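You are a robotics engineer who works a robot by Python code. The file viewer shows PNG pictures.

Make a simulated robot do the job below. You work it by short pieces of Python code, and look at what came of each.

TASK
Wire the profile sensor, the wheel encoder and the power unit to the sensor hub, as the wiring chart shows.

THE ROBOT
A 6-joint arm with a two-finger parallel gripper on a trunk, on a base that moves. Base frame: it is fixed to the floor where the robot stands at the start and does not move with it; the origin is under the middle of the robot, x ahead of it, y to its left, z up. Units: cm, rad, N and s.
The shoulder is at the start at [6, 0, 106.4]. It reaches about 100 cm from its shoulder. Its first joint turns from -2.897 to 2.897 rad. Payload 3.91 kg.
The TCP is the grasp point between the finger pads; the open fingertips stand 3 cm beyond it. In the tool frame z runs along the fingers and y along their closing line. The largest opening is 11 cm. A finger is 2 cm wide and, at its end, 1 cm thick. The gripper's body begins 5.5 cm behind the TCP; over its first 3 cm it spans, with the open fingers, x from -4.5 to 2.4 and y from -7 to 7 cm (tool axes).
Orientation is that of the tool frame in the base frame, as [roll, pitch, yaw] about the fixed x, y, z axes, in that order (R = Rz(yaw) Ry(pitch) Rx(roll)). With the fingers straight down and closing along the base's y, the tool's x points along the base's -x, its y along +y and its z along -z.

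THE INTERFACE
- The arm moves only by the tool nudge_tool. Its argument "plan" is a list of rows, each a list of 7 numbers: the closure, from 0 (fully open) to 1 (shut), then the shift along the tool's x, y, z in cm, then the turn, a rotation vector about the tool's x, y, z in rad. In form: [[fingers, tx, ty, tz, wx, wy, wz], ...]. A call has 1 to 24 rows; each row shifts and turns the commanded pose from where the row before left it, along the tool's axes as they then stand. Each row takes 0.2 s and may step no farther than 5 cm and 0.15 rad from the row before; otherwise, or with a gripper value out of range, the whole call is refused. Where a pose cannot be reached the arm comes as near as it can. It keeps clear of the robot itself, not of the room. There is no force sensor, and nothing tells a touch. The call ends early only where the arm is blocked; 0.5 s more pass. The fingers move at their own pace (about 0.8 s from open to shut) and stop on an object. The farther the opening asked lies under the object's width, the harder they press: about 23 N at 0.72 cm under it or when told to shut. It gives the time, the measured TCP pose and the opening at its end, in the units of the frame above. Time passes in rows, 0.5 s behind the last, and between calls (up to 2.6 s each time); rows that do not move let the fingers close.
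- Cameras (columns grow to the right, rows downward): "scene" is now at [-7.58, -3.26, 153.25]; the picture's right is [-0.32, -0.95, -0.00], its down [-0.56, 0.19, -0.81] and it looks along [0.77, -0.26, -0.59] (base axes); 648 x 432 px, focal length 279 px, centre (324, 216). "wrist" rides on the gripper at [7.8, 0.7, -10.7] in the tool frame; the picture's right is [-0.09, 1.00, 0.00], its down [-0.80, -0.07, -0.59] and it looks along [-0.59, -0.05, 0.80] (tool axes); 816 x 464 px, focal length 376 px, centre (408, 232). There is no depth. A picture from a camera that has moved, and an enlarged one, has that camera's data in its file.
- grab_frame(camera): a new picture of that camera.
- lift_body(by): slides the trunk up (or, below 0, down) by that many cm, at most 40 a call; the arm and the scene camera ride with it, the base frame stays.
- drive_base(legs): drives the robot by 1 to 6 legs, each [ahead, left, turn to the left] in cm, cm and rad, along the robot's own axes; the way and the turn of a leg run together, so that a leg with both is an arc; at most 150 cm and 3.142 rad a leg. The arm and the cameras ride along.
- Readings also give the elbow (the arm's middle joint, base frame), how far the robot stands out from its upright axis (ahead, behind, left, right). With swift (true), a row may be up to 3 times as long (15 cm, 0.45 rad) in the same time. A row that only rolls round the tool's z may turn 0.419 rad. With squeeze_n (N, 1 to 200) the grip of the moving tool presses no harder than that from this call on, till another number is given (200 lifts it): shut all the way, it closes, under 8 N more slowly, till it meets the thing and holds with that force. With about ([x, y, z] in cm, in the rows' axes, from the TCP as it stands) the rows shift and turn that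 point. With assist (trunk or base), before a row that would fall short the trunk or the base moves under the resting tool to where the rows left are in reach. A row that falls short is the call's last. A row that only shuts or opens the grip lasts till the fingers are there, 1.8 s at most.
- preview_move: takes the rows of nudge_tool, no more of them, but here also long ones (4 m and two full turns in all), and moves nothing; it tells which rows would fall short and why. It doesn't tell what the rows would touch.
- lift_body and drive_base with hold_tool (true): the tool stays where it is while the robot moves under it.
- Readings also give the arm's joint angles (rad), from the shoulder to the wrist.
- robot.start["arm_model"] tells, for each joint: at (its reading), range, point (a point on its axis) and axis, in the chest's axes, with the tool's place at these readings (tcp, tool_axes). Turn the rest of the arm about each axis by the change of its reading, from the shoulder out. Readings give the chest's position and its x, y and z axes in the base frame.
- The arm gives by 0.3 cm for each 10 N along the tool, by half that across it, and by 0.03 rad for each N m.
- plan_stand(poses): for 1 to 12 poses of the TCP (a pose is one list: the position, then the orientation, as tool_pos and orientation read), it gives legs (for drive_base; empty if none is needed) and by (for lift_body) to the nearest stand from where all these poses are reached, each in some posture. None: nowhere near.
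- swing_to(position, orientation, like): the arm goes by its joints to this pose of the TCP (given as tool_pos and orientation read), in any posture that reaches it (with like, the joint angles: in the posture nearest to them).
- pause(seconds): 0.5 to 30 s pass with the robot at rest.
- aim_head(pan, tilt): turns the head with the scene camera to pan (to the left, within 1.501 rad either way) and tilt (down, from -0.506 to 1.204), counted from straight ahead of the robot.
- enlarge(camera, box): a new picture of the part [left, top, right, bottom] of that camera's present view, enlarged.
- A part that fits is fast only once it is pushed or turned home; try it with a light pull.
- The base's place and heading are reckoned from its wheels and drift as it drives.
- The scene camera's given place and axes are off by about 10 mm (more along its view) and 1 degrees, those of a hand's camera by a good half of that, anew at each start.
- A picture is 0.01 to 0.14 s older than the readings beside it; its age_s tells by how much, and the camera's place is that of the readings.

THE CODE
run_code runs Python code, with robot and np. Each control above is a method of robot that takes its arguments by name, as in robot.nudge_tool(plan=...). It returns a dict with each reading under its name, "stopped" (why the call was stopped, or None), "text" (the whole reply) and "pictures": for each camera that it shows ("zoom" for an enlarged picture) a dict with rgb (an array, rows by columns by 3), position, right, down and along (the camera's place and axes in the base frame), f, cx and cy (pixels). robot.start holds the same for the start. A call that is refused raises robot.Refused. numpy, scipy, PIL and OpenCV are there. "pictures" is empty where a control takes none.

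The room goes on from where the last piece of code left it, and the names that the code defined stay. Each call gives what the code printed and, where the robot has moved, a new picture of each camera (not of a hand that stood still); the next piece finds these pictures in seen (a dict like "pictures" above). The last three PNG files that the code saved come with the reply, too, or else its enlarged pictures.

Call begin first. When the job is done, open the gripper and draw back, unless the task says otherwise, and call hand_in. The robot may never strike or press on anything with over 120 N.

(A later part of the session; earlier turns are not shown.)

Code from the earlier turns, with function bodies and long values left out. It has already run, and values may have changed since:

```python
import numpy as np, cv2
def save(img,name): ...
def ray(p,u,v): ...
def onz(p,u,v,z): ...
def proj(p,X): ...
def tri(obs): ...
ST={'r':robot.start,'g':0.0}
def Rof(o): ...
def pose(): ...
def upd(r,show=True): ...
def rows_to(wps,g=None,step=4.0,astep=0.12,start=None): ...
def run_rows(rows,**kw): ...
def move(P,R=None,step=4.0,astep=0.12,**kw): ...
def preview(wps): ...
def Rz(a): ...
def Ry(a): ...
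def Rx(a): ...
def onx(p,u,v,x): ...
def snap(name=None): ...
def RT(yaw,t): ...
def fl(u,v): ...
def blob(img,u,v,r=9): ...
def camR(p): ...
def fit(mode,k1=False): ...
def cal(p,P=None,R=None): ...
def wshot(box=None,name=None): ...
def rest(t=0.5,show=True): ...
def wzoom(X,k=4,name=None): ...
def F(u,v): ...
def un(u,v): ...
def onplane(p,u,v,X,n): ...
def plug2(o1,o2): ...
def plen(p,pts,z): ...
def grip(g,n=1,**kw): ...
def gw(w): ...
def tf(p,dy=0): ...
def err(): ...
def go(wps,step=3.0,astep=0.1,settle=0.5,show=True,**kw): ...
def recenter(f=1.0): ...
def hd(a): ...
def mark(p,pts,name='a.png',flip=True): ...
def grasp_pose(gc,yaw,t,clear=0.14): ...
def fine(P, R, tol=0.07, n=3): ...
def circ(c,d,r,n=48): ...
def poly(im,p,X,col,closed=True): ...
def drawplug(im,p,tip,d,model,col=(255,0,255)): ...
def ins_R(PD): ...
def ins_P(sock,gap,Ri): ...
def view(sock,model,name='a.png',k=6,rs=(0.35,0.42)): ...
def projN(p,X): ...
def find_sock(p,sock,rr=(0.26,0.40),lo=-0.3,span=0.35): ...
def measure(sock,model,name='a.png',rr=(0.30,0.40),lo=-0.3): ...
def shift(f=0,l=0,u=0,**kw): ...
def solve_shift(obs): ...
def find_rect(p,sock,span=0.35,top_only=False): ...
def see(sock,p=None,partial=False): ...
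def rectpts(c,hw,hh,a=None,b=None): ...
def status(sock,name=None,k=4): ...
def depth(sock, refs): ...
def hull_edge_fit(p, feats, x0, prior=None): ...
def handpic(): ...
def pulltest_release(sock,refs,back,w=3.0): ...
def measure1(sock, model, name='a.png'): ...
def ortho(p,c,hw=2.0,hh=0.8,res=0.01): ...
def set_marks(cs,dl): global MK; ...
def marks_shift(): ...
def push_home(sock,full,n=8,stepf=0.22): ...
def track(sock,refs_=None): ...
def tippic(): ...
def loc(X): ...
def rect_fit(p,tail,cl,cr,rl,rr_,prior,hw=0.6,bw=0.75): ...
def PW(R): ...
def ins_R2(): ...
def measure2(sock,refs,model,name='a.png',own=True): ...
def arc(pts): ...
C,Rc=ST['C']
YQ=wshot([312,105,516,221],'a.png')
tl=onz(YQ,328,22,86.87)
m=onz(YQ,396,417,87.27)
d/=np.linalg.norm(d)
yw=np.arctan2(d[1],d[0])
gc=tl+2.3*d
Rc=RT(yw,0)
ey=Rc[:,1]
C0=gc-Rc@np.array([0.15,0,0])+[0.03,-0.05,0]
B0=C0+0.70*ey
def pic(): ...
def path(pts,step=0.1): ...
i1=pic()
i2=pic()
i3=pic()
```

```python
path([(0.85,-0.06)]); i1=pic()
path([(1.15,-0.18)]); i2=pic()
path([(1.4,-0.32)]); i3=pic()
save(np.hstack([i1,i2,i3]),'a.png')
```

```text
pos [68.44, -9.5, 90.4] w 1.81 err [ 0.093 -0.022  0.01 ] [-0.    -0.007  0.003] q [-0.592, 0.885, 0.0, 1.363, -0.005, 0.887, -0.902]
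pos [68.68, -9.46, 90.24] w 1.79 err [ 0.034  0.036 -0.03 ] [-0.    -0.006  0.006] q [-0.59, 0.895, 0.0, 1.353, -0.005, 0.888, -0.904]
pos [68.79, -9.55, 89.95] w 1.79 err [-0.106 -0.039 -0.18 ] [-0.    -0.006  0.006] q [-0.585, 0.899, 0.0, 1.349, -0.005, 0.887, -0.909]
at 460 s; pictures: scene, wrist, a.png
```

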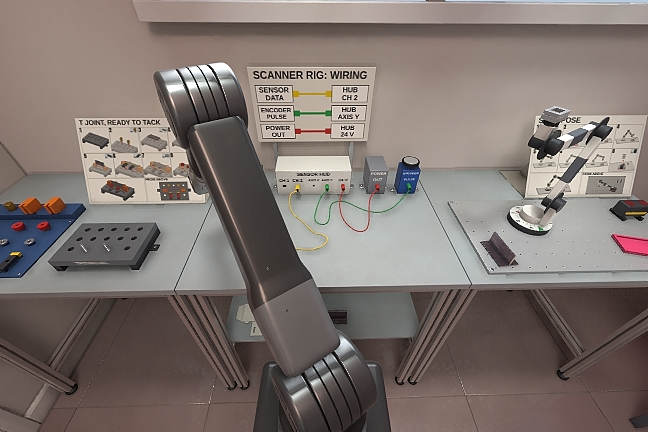

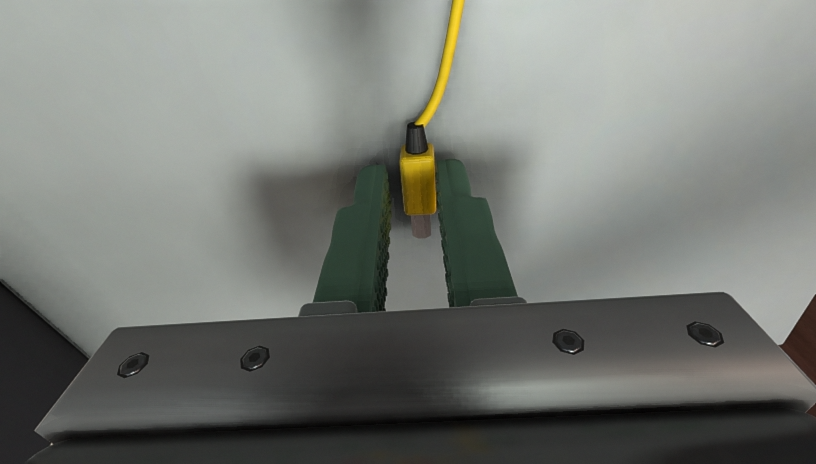

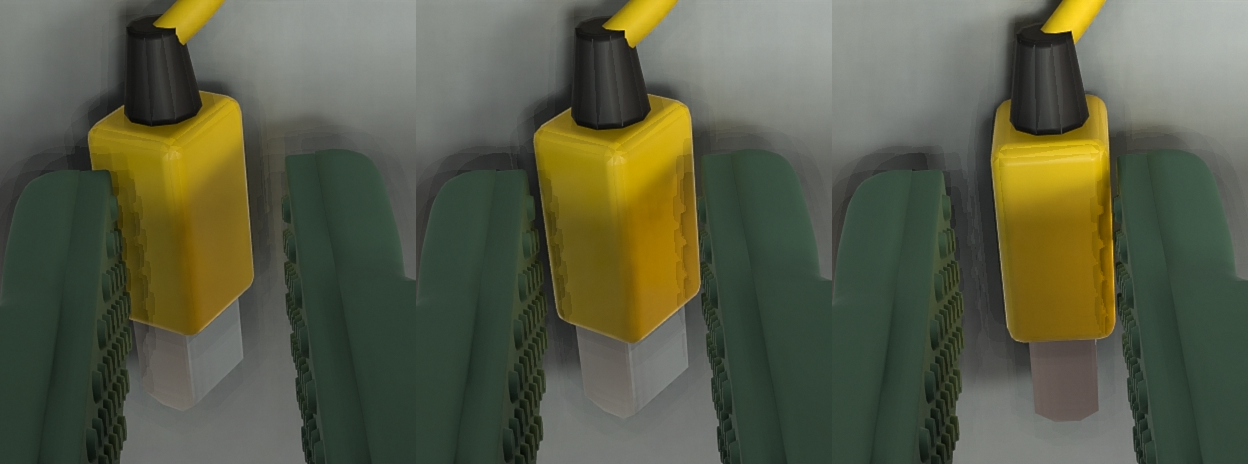

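```python
C,_=ST['C']; C0=C+0.15*ey; C0[2]=89.75
go([(C0,Rc)],step=0.3)
grip(1.0); grip(gw(1.8))
B0=C0+0.70*ey; B0[2]=90.45
go([(C0+[0,0,1.1],Rc),(B0+[0,0,0.4],Rc)],step=0.3)
path([(0,0)]); i1=pic()
path([(0.3,0.02),(0.55,0.0),(0.85,-0.06)]); i2=pic()
path([(1.1,-0.13)]); i3=pic()
save(np.hstack([i1,i2,i3]),'a.png')
```

```text
pos [68.63, -9.4, 89.73] w 1.79 err [-0.116  0.102 -0.02 ] [-0.    -0.006  0.006] q [-0.588, 0.904, 0.0, 1.354, -0.005, 0.878, -0.906]
t 461.6 pos [68.62, -9.41, 89.74] ori [-3.136, -0.002, -1.625] w 1.2 q [-0.588, 0.904, 0.0, 1.354, -0.005, 0.88, -0.906] stopped None
t 462.8 pos [68.66, -9.42, 89.76] ori [-3.137, -0.004, -1.625] w 1.8 q [-0.588, 0.904, 0.0, 1.353, -0.005, 0.881, -0.906] stopped None
pos [67.97, -9.6, 90.87] w 1.8 err [-0.077 -0.14   0.02 ] [-0.004 -0.004  0.006] q [-0.597, 0.876, 0.0, 1.372, -0.005, 0.892, -0.897]
pos [68.0, -9.28, 90.51] w 1.81 err [-0.047  0.18   0.06 ] [-0.    -0.007  0.005] q [-0.597, 0.881, 0.0, 1.374, -0.007, 0.881, -0.895]
pos [68.81, -9.55, 90.39] w 1.85 err [-0.086 -0.039  0.   ] [-0.    -0.009  0.005] q [-0.586, 0.894, 0.0, 1.347, -0.009, 0.892, -0.904]
pos [68.94, -9.57, 90.29] w 1.86 err [-0.205 -0.044 -0.03 ] [-0.    -0.009  0.005] q [-0.585, 0.897, 0.0, 1.344, -0.009, 0.895, -0.906]
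at 471 s; pictures: scene, wrist, a.png
```

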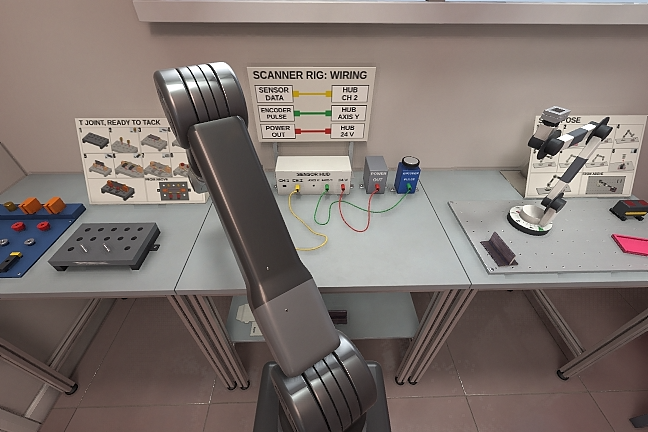

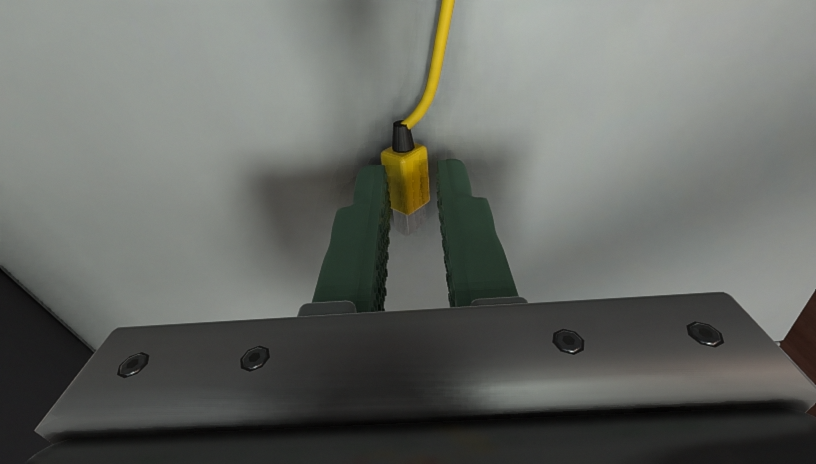

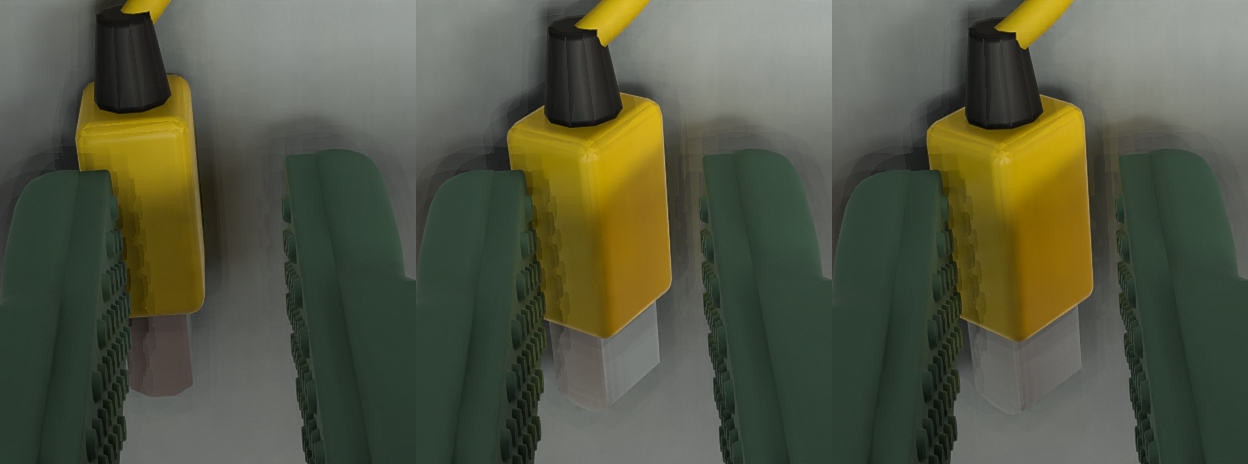

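```python
r=grip(gw(1.47)); i1=pic()
if not r['stopped']:
    path([(1.35,-0.14)]); i2=pic()
    save(np.hstack([i1,i2]),'a.png')
else: save(i1,'a.png')
```

```text
t 472.0 pos [68.9, -9.47, 90.23] ori [-3.141, -0.005, -1.625] w 1.53 q [-0.583, 0.902, 0.0, 1.337, -0.003, 0.904, -0.911] stopped None
pos [69.01, -9.71, 90.16] w 1.53 err [-0.385 -0.169 -0.15 ] [-0.005 -0.     0.006] q [-0.581, 0.904, 0.0, 1.335, -0.003, 0.904, -0.913]
at 474 s; pictures: scene, wrist, a.png
```

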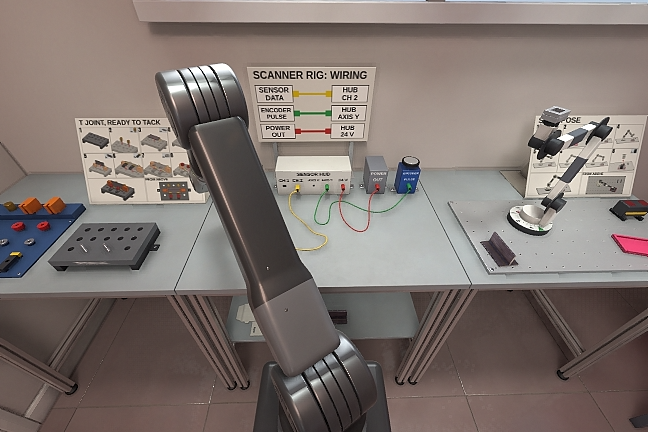

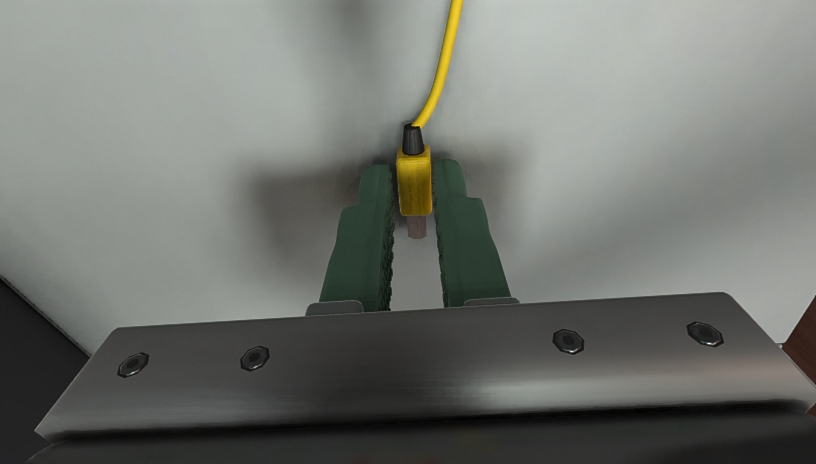

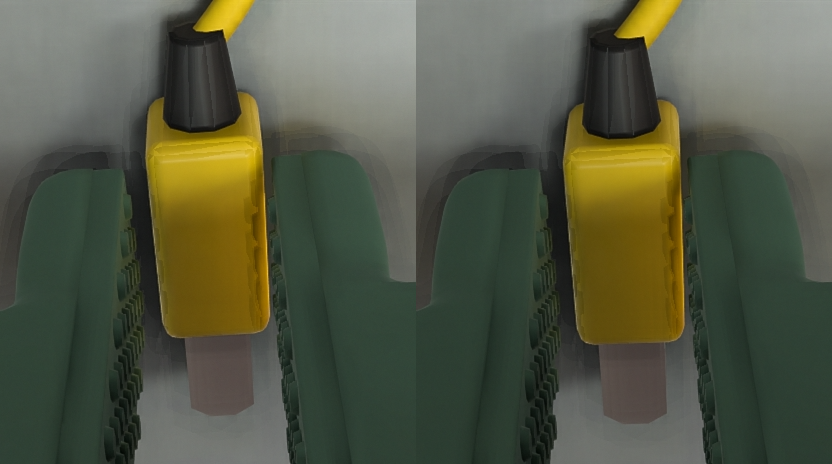

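```python
M,Rm=pose(); ST['C']=(M+[0.08,0.08,0.03],Rc)
grip(gw(2.0))
C0=ST['C'][0]+0.1*ey; C0[2]=89.75
go([(C0,Rc)],step=0.3)
grip(1.0); grip(gw(1.8))
go([(C0+[0,0,1.2],Rc)],step=0.4)
grip(gw(1.2))
B0=C0+0.47*ey; B0[2]=90.43
go([(B0+[0,0,0.45],Rc)],step=0.3); i1=pic()
path([(0,0)]); i2=pic()
save(np.hstack([i1,i2]),'a.png')
```

```text
t 474.1 pos [68.99, -9.74, 90.17] ori [3.14, 0.004, -1.627] w 2.01 q [-0.578, 0.902, 0.0, 1.337, 0.005, 0.901, -0.922] stopped None
pos [69.23, -9.51, 89.7] w 2.01 err [ 0.24   0.114 -0.05 ] [0.002 0.001 0.004] q [-0.579, 0.913, 0.0, 1.333, 0.005, 0.894, -0.92]
t 476.1 pos [69.22, -9.52, 89.72] ori [3.138, 0.002, -1.627] w 1.21 q [-0.579, 0.913, 0.0, 1.333, 0.003, 0.895, -0.92] stopped None
t 476.9 pos [69.19, -9.54, 89.73] ori [-3.136, 0.002, -1.627] w 1.81 q [-0.581, 0.909, 0.0, 1.34, -0.002, 0.885, -0.915] stopped None
pos [69.1, -9.47, 90.85] w 1.81 err [ 0.11   0.154 -0.1  ] [ 0.002 -0.006  0.004] q [-0.581, 0.89, 0.0, 1.335, -0.002, 0.911, -0.913]
t 479.1 pos [69.15, -9.48, 90.86] ori [-3.138, 0.001, -1.627] w 1.18 q [-0.581, 0.89, 0.0, 1.333, -0.003, 0.913, -0.915] stopped None
pos [68.79, -9.5, 90.96] w 1.18 err [0.269 0.096 0.08 ] [ 0.001 -0.004  0.004] q [-0.586, 0.883, 0.0, 1.347, -0.003, 0.906, -0.909]
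pos [68.64, -9.8, 90.53] w 1.18 err [ 0.119 -0.204  0.1  ] [ 0.001 -0.004  0.004] q [-0.585, 0.89, 0.0, 1.353, -0.003, 0.895, -0.911]
at 482 s; pictures: scene, wrist, a.png
```

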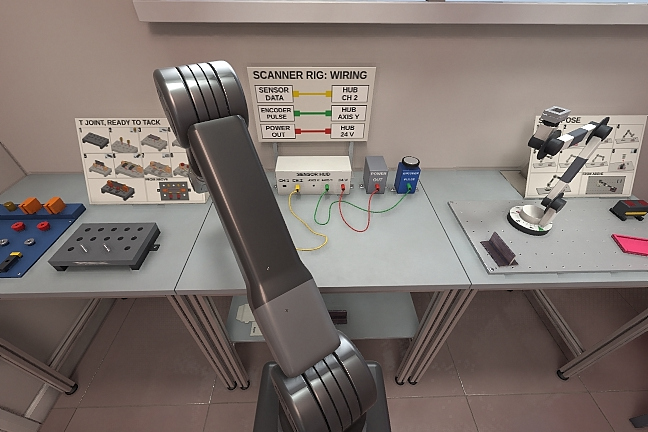

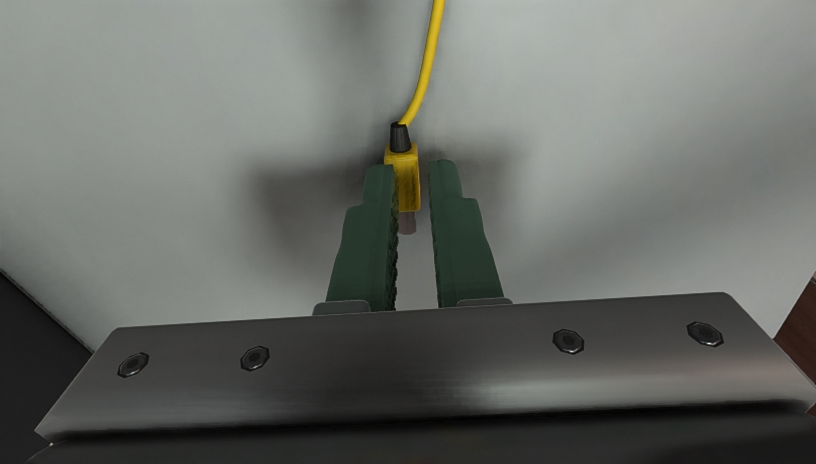

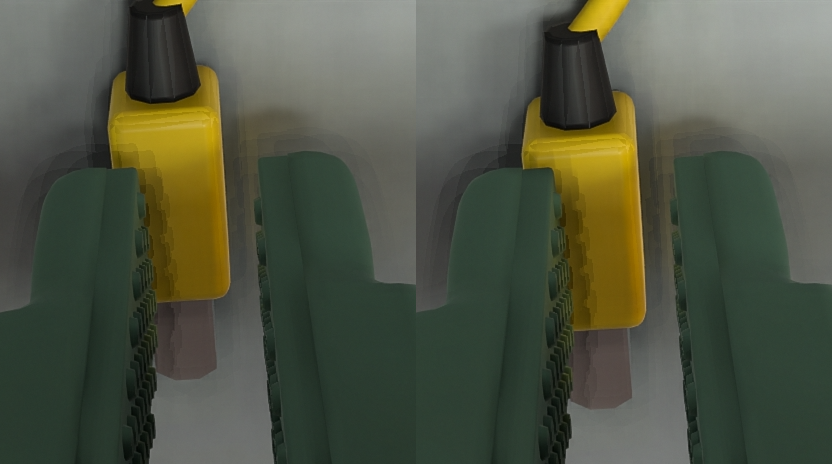

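```python
path([(0.3,0.0),(0.55,-0.02)]); i1=pic()
path([(0.85,-0.08)]); i2=pic()
path([(1.08,-0.16)]); i3=pic()
save(np.hstack([i1,i2,i3]),'a.png')
```

```text
pos [69.1, -9.61, 90.42] w 1.18 err [0.03  0.019 0.01 ] [ 0.001 -0.006  0.004] q [-0.583, 0.897, 0.0, 1.335, -0.003, 0.904, -0.911]
pos [69.48, -9.46, 90.51] w 1.2 err [0.111 0.187 0.16 ] [-0.    -0.008  0.004] q [-0.579, 0.902, 0.0, 1.328, -0.005, 0.904, -0.916]
pos [69.74, -9.54, 90.39] w 1.25 err [0.141 0.121 0.12 ] [-0.001 -0.009  0.004] q [-0.576, 0.908, 0.0, 1.321, -0.003, 0.904, -0.92]
at 488 s; pictures: scene, wrist, a.png
```

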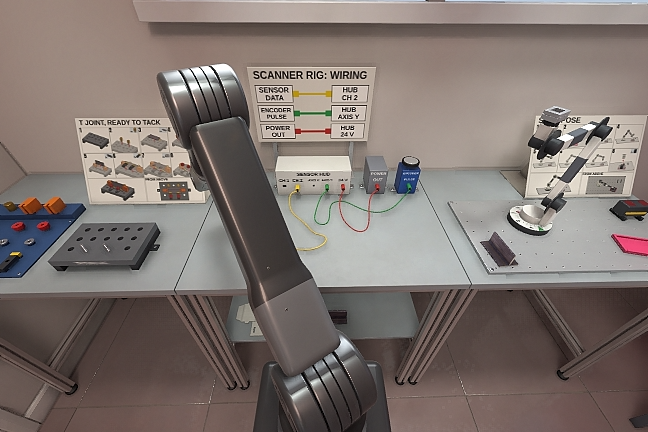

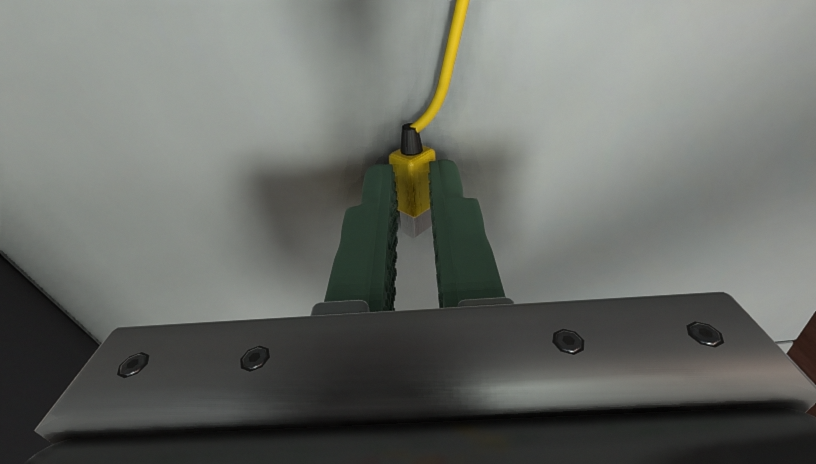

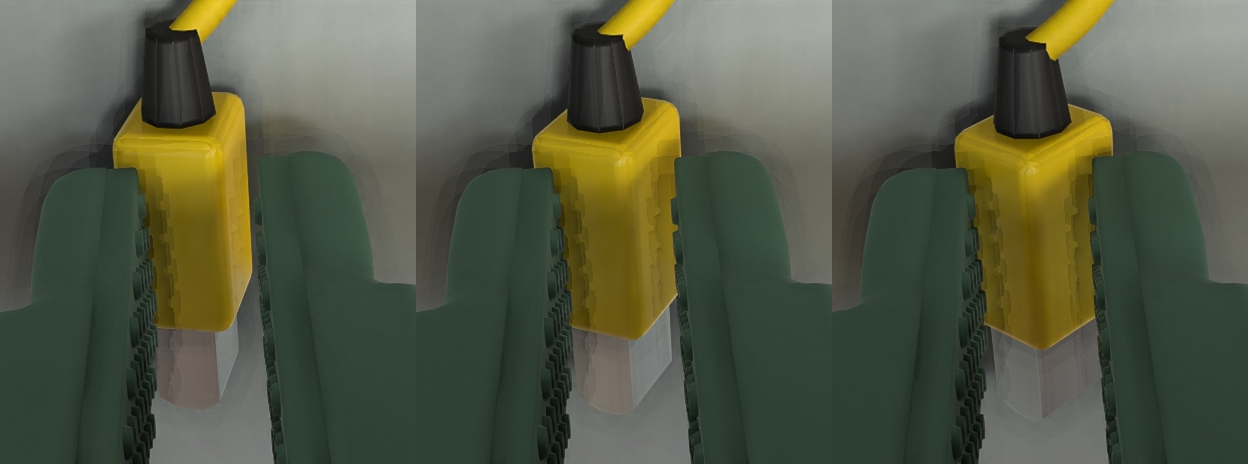

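```python
path([(1.25,-0.18),(1.45,-0.15)]); i1=pic()
path([(1.75,-0.15)]); i2=pic()
save(np.hstack([i1,i2]),'a.png')
```

```text
pos [69.99, -9.62, 90.46] w 1.22 err [0.022 0.063 0.18 ] [0.    0.001 0.005] q [-0.571, 0.913, 0.0, 1.307, -0.002, 0.918, -0.925]
pos [70.34, -9.57, 90.44] w 1.2 err [0.072 0.131 0.16 ] [-0.    -0.002  0.005] q [-0.567, 0.916, 0.0, 1.297, -0.002, 0.923, -0.929]
at 491 s; pictures: scene, wrist, a.png
```

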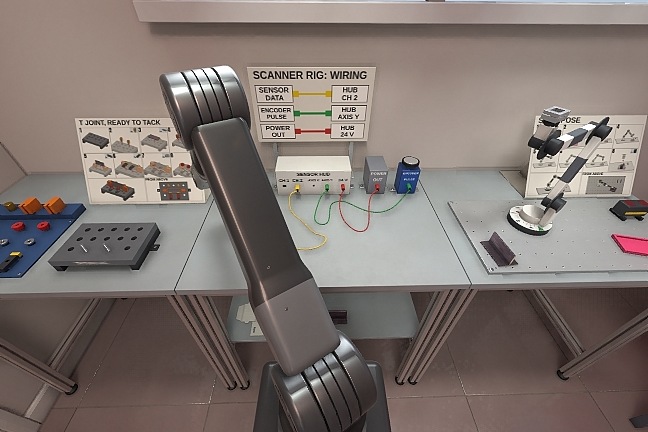

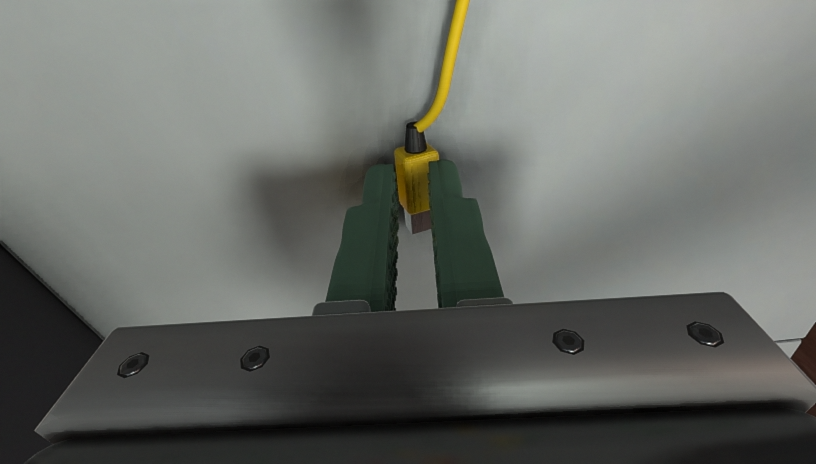

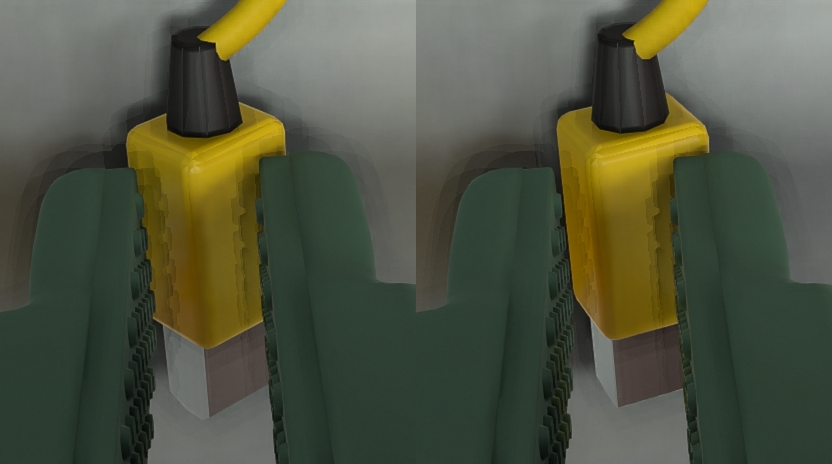

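```python
path([(2.05,-0.22),(2.3,-0.3)]); rest(2.0); i1=pic()
path([(2.3,0.0)]); i2=pic()
path([(2.3,0.5)]); i3=pic()
save(np.hstack([i1,i2,i3]),'a.png')
```

```text
pos [70.93, -9.78, 90.24] w 1.2 err [ 0.113 -0.046  0.11 ] [-0.    -0.002  0.005] q [-0.562, 0.927, 0.0, 1.281, -0.003, 0.93, -0.932]
t 494.8 pos [70.93, -9.78, 90.24] ori [-3.14, 0.0, -1.626] w 1.2 q [-0.562, 0.927, 0.0, 1.281, -0.003, 0.932, -0.932] stopped None
pos [70.85, -9.65, 90.54] w 1.2 err [0.033 0.084 0.11 ] [-0.    -0.002  0.005] q [-0.564, 0.922, 0.0, 1.285, -0.002, 0.932, -0.932]
pos [70.98, -9.66, 90.75] w 1.2 err [ 0.163  0.074 -0.18 ] [-0.    -0.002  0.005] q [-0.562, 0.918, 0.0, 1.279, -0.002, 0.941, -0.934]
at 498 s; pictures: scene, wrist, a.png
```

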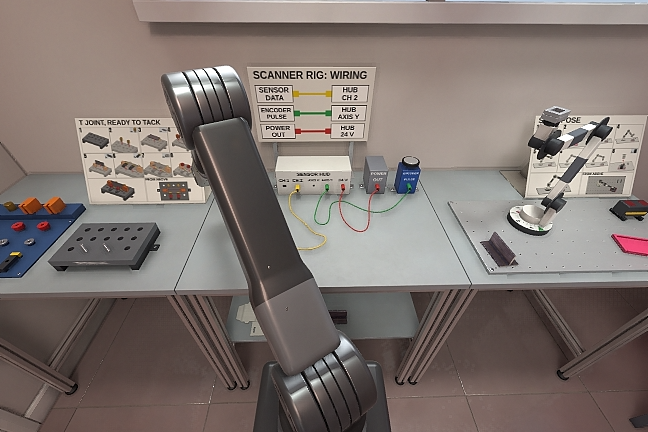

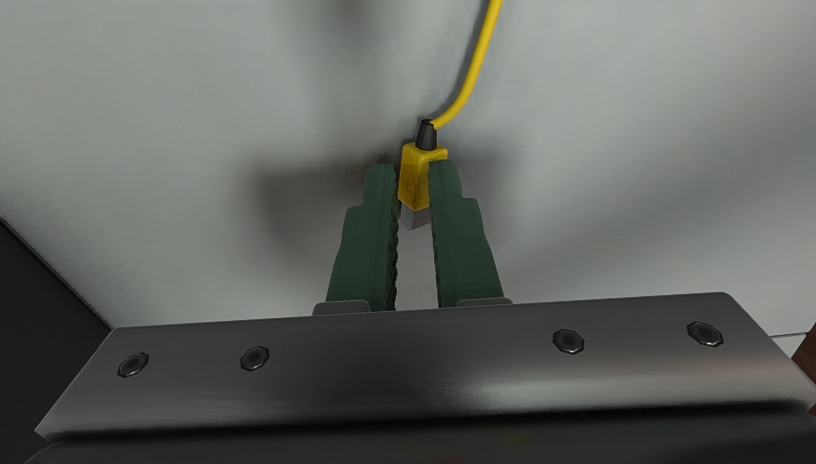

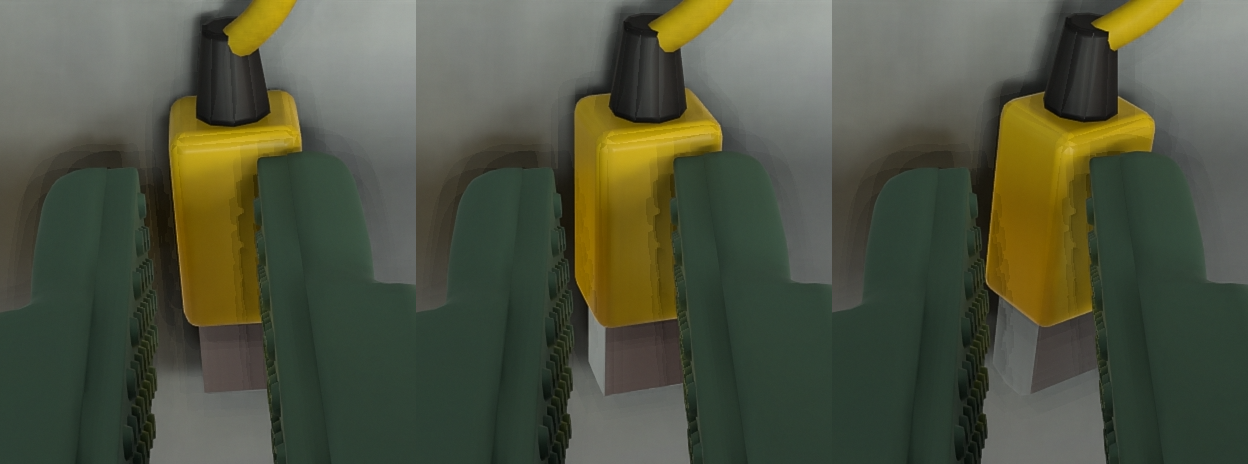

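```python
path([(1.9,0.65),(1.3,0.8),(0.6,0.9),(0.0,1.3),(-0.4,2.0)],step=0.15)
grip(gw(3.0))
YQ=wshot([312,105,516,221],'a.png')
```

```text
pos [68.25, -9.54, 92.43] w 1.2 err [0.128 0.032 0.   ] [-0.    -0.002  0.005] q [-0.592, 0.852, 0.0, 1.36, -0.003, 0.925, -0.904]
t 504.2 pos [68.25, -9.55, 92.43] ori [-3.14, -0.001, -1.626] w 3.01 q [-0.592, 0.853, 0.0, 1.358, -0.003, 0.927, -0.904] stopped None
at 504 s; pictures: scene, wrist, a.png
```

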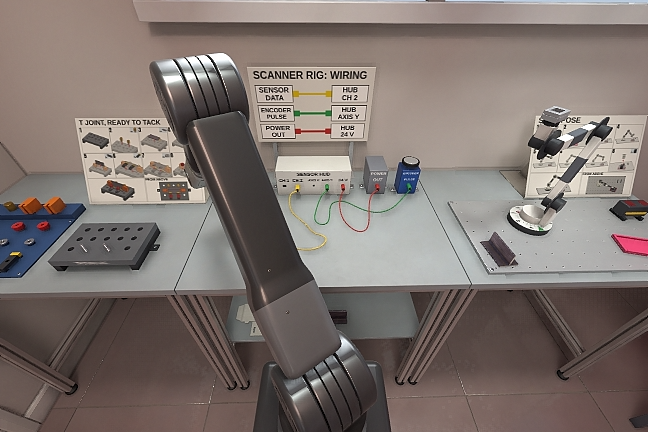

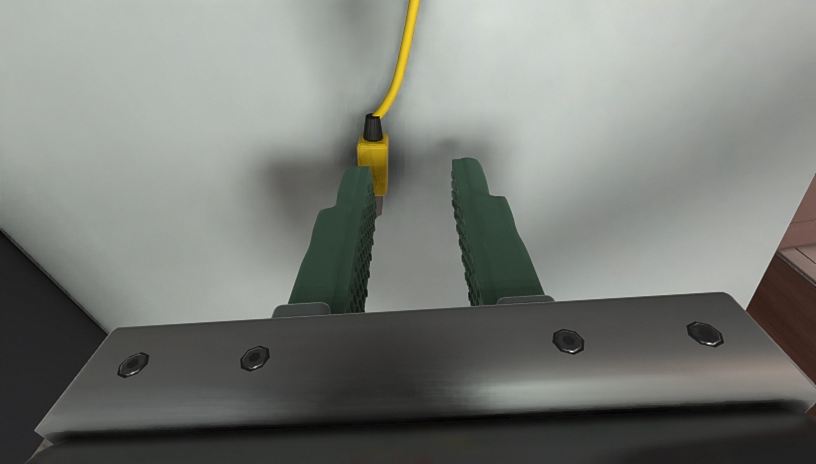

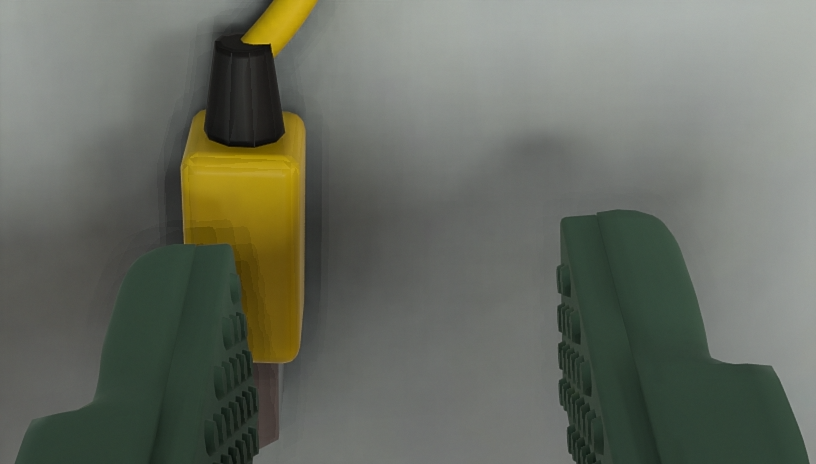

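```python
tl=onz(YQ,243,45,86.87); m=onz(YQ,279,440,87.27)-0.4*ey; d=m-tl; d[2]=0; print(tl,m,np.linalg.norm(d)); d/=np.linalg.norm(d)
yw=np.arctan2(d[1],d[0]); gc=tl+2.3*d; print(yw)
Rc=RT(yw,0); ey=Rc[:,1]
C0=gc-Rc@np.array([0.15,0,0])-[0.1,0.05,0]; C0[2]=89.7
go([(C0+[0,0,2.3],Rc)],step=1,show=False); go([(C0,Rc)],step=0.6)
grip(1.0); grip(gw(1.8)); i0=pic()
go([(C0+[0,0,1.25],Rc)],step=0.4)
grip(gw(1.2))
ey=-Rc[:,1]
B0=C0+0.45*ey; B0[2]=90.43
go([(B0+[0,0,0.45],Rc)],step=0.3); i1=pic()
path([(0,0)]); i2=pic()
save(np.hstack([i0,i1,i2]),'a.png')
```

```text
[ 69.672 -11.582  86.87 ] [70.539 -6.814 87.27 ] 4.84667582861721
1.3907929043439828
pos [70.17, -9.01, 89.82] w 3.01 err [0.16  0.212 0.12 ] [-0.005  0.001  0.004] q [-0.579, 0.93, 0.0, 1.293, -0.003, 0.92, -0.796]
t 507.9 pos [70.16, -9.01, 89.82] ori [3.14, -0.005, -1.747] w 1.19 q [-0.579, 0.93, 0.0, 1.293, -0.003, 0.922, -0.796] stopped None
t 508.7 pos [70.15, -9.05, 89.83] ori [3.138, 0.002, -1.748] w 1.81 q [-0.576, 0.929, 0.0, 1.293, 0.005, 0.918, -0.805] stopped None
pos [70.2, -9.04, 90.91] w 1.81 err [ 0.19   0.182 -0.04 ] [0.003 0.003 0.003] q [-0.578, 0.909, 0.0, 1.293, 0.005, 0.939, -0.803]
t 511.0 pos [70.13, -9.01, 90.83] ori [-3.138, 0.002, -1.745] w 1.19 q [-0.579, 0.906, 0.0, 1.3, -0.002, 0.93, -0.798] stopped None
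pos [70.52, -9.23, 90.83] w 1.19 err [ 0.067  0.073 -0.05 ] [ 0.001 -0.004  0.006] q [-0.574, 0.913, 0.0, 1.288, -0.002, 0.935, -0.803]
pos [70.53, -9.23, 90.49] w 1.21 err [0.077 0.073 0.06 ] [ 0.002 -0.002  0.006] q [-0.572, 0.92, 0.0, 1.286, 0.0, 0.932, -0.805]
at 514 s; pictures: scene, wrist, a.png
```

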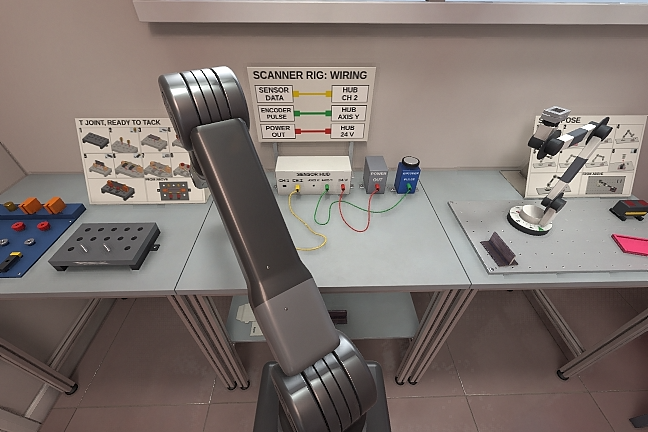

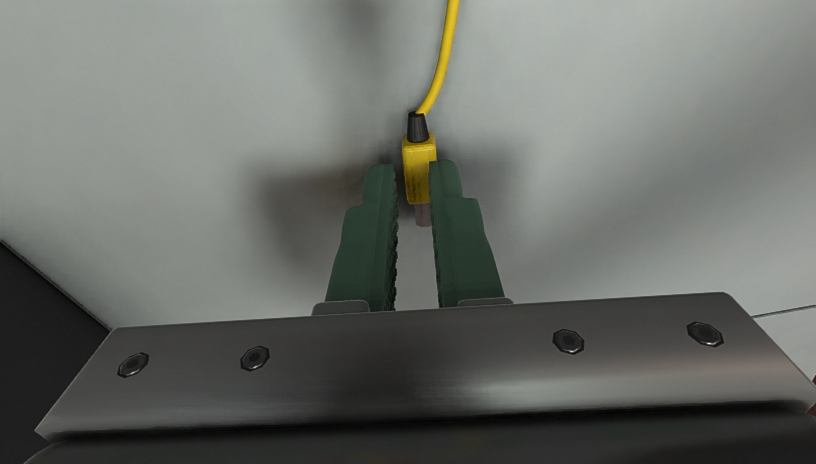

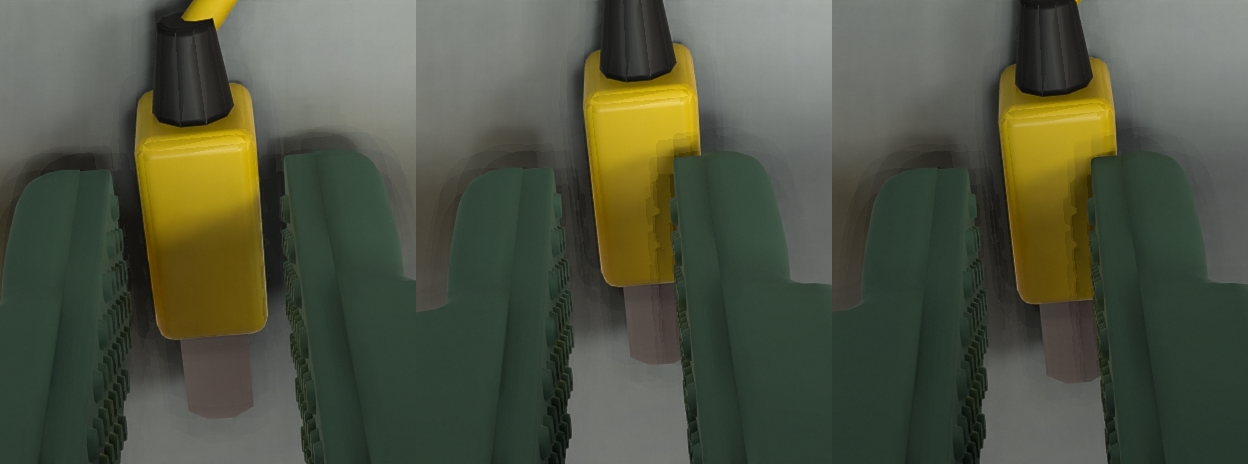

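```python
path([(0.3,0.0),(0.55,-0.02)]); i1=pic()
path([(0.85,-0.08)]); i2=pic()
path([(1.08,-0.16)]); i3=pic()
save(np.hstack([i1,i2,i3]),'a.png')
```

```text
pos [69.94, -9.18, 90.43] w 1.23 err [0.028 0.024 0.02 ] [ 0.002 -0.004  0.006] q [-0.578, 0.913, 0.0, 1.3, 0.0, 0.922, -0.799]
pos [69.87, -9.12, 90.51] w 1.2 err [0.253 0.03  0.16 ] [ 0.003 -0.002  0.006] q [-0.581, 0.911, 0.0, 1.307, 0.002, 0.918, -0.798]
pos [69.52, -9.0, 90.33] w 1.27 err [0.13  0.109 0.06 ] [ 0.002 -0.002  0.006] q [-0.585, 0.911, 0.0, 1.312, 0.0, 0.915, -0.792]
at 519 s; pictures: scene, wrist, a.png
```

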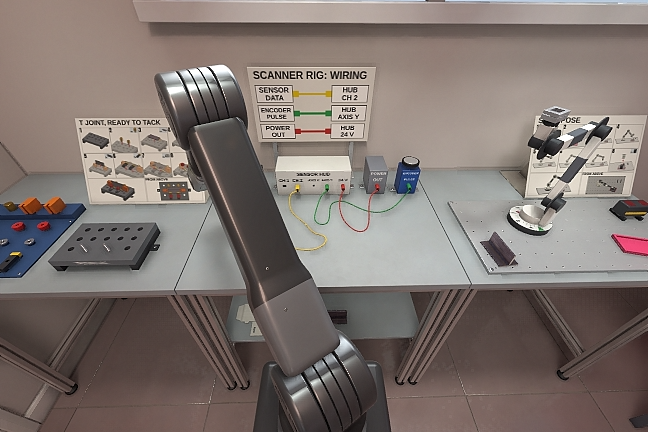

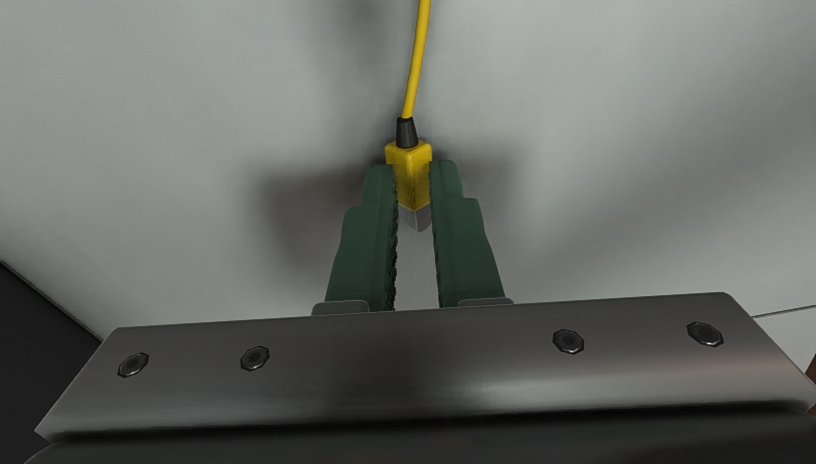

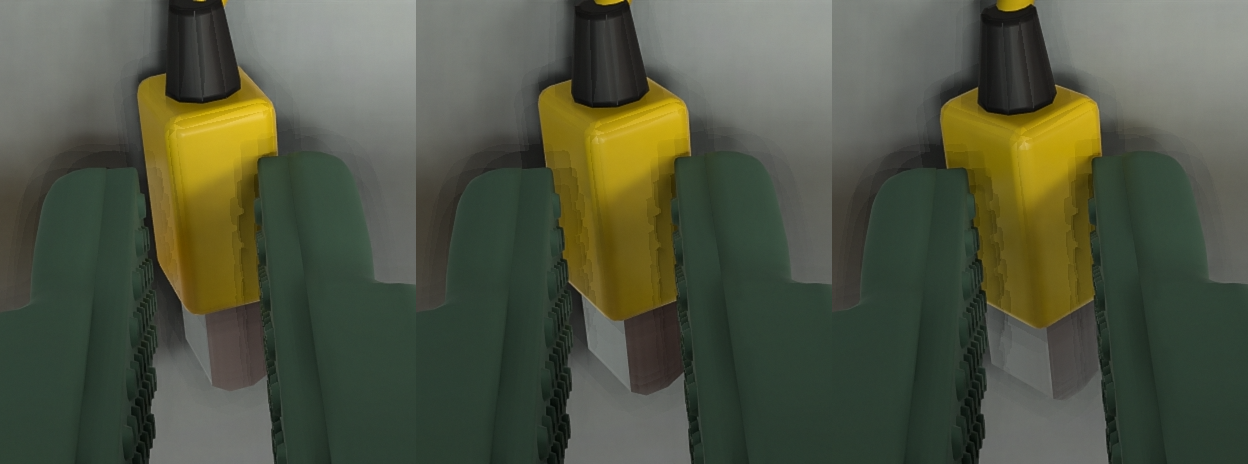

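```python
path([(1.25,-0.18),(1.45,-0.16)]); i0=pic()
path([(1.75,-0.16),(2.05,-0.23),(2.35,-0.32)]); rest(1.0); i1=pic()
path([(2.35,0.0)]); i2=pic()
path([(2.35,0.4)]); i3=pic()
save(np.hstack([i0,i1,i2,i3]),'a.png')
```

```text
pos [69.27, -9.1, 90.39] w 1.21 err [ 0.244 -0.057  0.12 ] [ 0.003 -0.008  0.004] q [-0.588, 0.904, 0.0, 1.325, -0.003, 0.902, -0.787]
pos [68.36, -8.82, 90.29] w 1.22 err [0.219 0.062 0.18 ] [ 0.003 -0.008  0.004] q [-0.6, 0.894, 0.0, 1.353, -0.003, 0.887, -0.773]
t 525.2 pos [68.35, -8.81, 90.29] ori [-3.132, 0.004, -1.747] w 1.22 q [-0.6, 0.894, 0.0, 1.353, -0.005, 0.887, -0.773] stopped None
pos [68.23, -8.71, 90.31] w 1.2 err [ 0.089  0.172 -0.12 ] [ 0.002 -0.005  0.004] q [-0.602, 0.892, 0.0, 1.353, -0.002, 0.89, -0.773]
pos [68.12, -8.7, 90.74] w 1.2 err [-0.021  0.182 -0.09 ] [ 0.002 -0.005  0.004] q [-0.604, 0.885, 0.0, 1.353, -0.002, 0.899, -0.771]
at 528 s; pictures: scene, wrist, a.png
```

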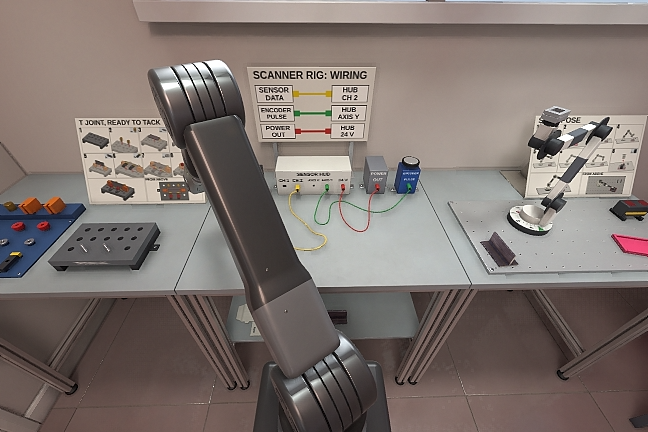

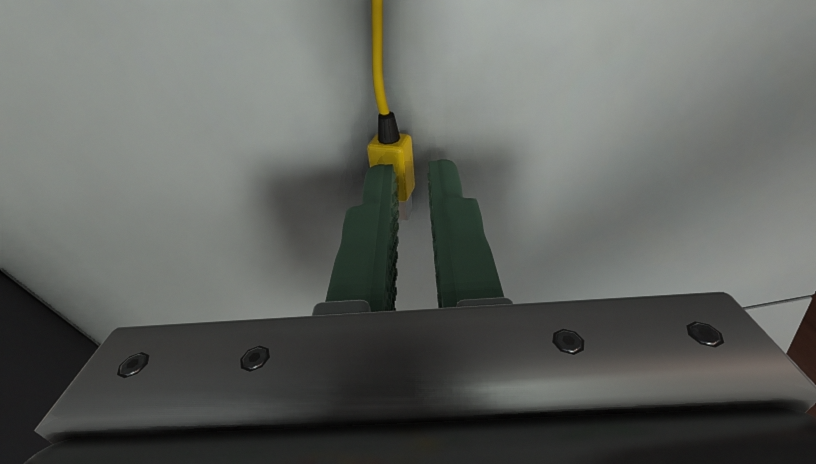

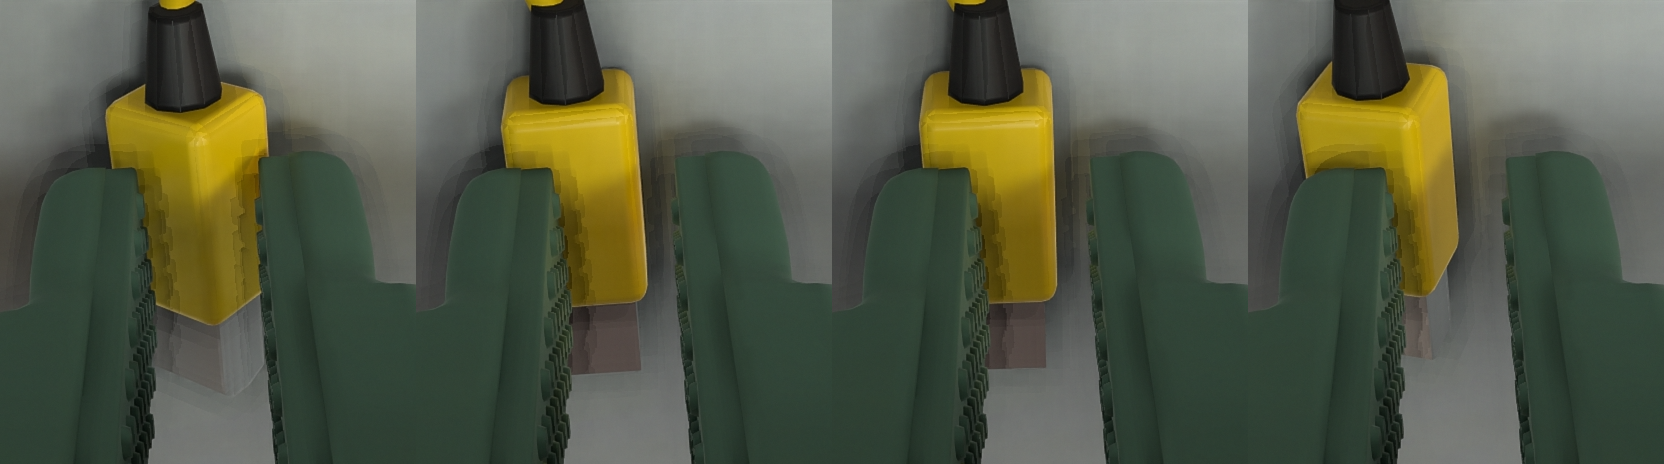

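```python
path([(2.45,0.15),(2.45,-0.05)]); i0=pic()
r=grip(gw(0.4)); i1=pic()
save(np.hstack([i0,i1]),'a.png')
```

```text
pos [68.04, -8.71, 90.27] w 1.19 err [-0.003  0.154 -0.11 ] [ 0.002 -0.005  0.004] q [-0.606, 0.892, 0.0, 1.358, -0.003, 0.887, -0.77]
t 531.0 pos [68.03, -8.71, 90.28] ori [-3.137, 0.001, -1.747] w 0.4 q [-0.606, 0.892, 0.0, 1.358, -0.003, 0.887, -0.77] stopped None
at 531 s; pictures: scene, wrist, a.png
```

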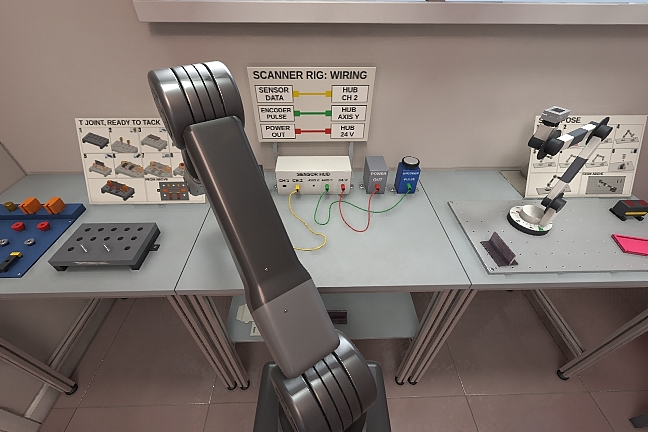

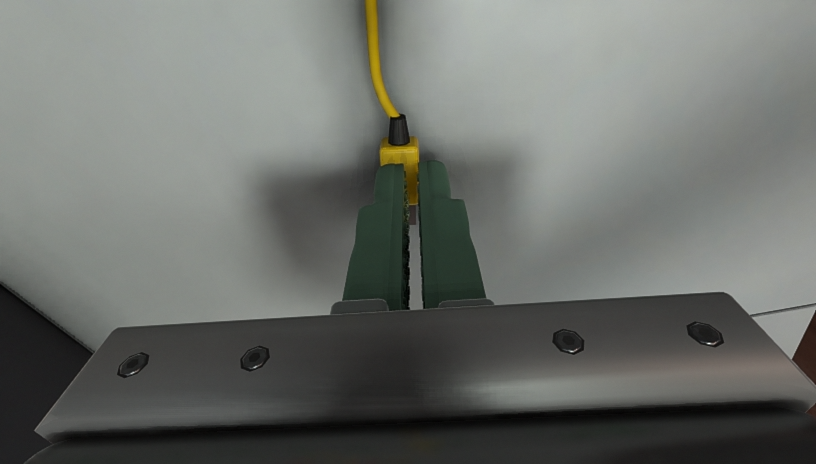

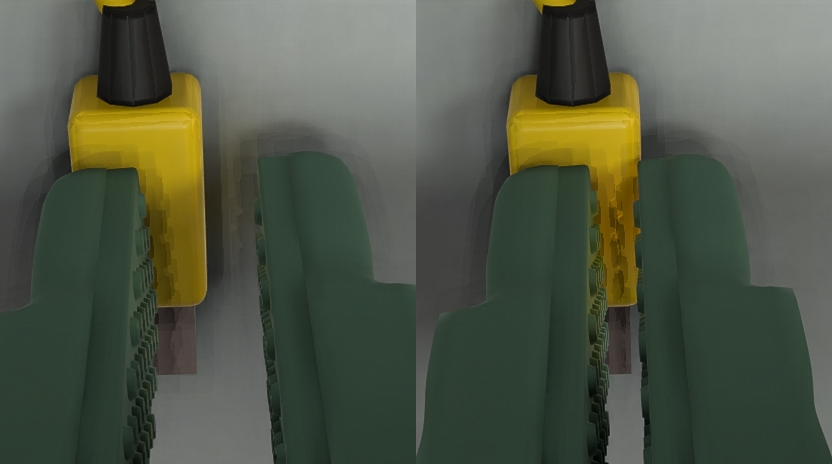

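```python
ex=Rc[:,0]; ty=Rc[:,1]
C,_=ST['C']
go([(C+[0,0,0.14],Rc)],step=0.1); i0=pic()
go([(C+[0,0,0.14]-0.7*ty+0.4*ex,Rc)],step=0.1); i1=pic()
save(np.hstack([i0,i1]),'a.png')
```

```text
pos [68.05, -8.77, 90.56] w 0.39 err [0.007 0.094 0.04 ] [ 0.001 -0.003  0.004] q [-0.606, 0.888, 0.0, 1.36, -0.003, 0.89, -0.77]
pos [68.73, -9.32, 90.49] w 0.39 err [ 0.07   0.063 -0.03 ] [ 0.001 -0.003  0.004] q [-0.59, 0.894, 0.0, 1.344, -0.003, 0.899, -0.785]
at 535 s; pictures: scene, wrist, a.png
```

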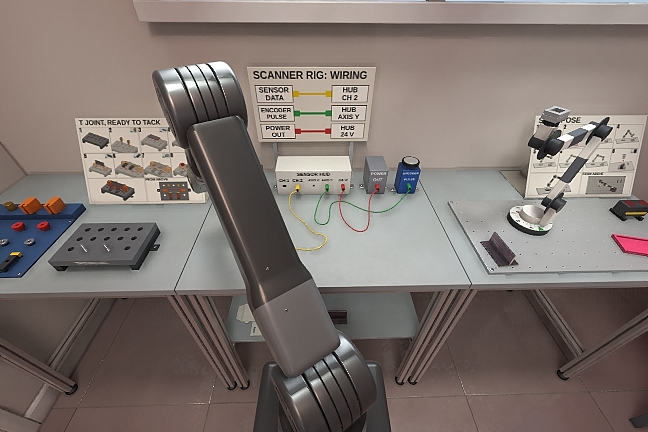

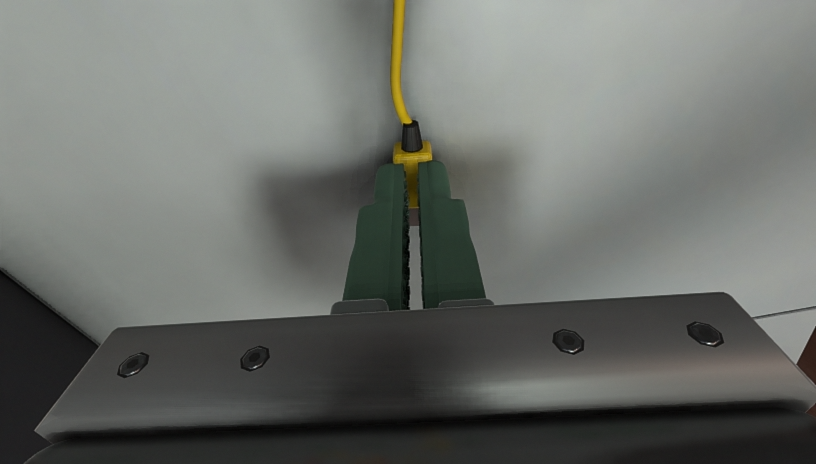

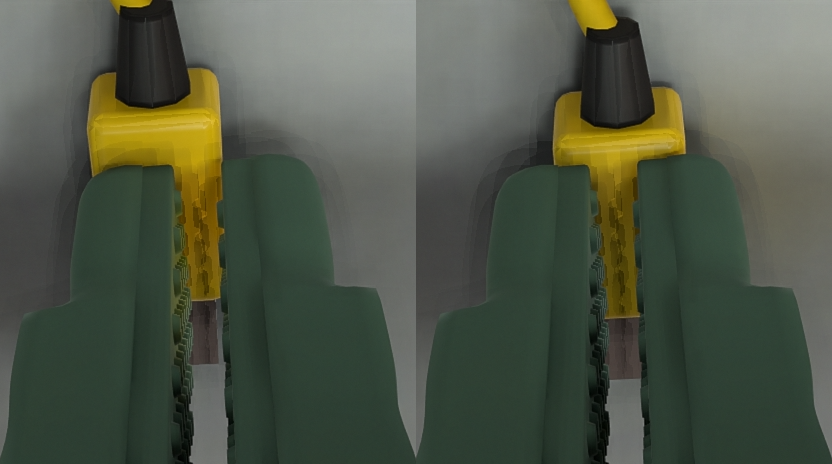

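```python
C,_=ST['C']
go([(C+[0,0,0.22],Rc)],step=0.1); rest(1.0); i2=pic()
save(np.hstack([i1,i2]),'a.png')
```

```text
pos [68.87, -9.32, 90.72] w 0.39 err [ 0.21   0.063 -0.02 ] [ 0.001 -0.003  0.004] q [-0.588, 0.892, 0.0, 1.342, -0.003, 0.904, -0.787]
t 537.1 pos [68.87, -9.31, 90.72] ori [-3.139, 0.001, -1.747] w 0.39 q [-0.588, 0.892, 0.0, 1.342, -0.003, 0.904, -0.787] stopped None
at 537 s; pictures: scene, wrist, a.png
```

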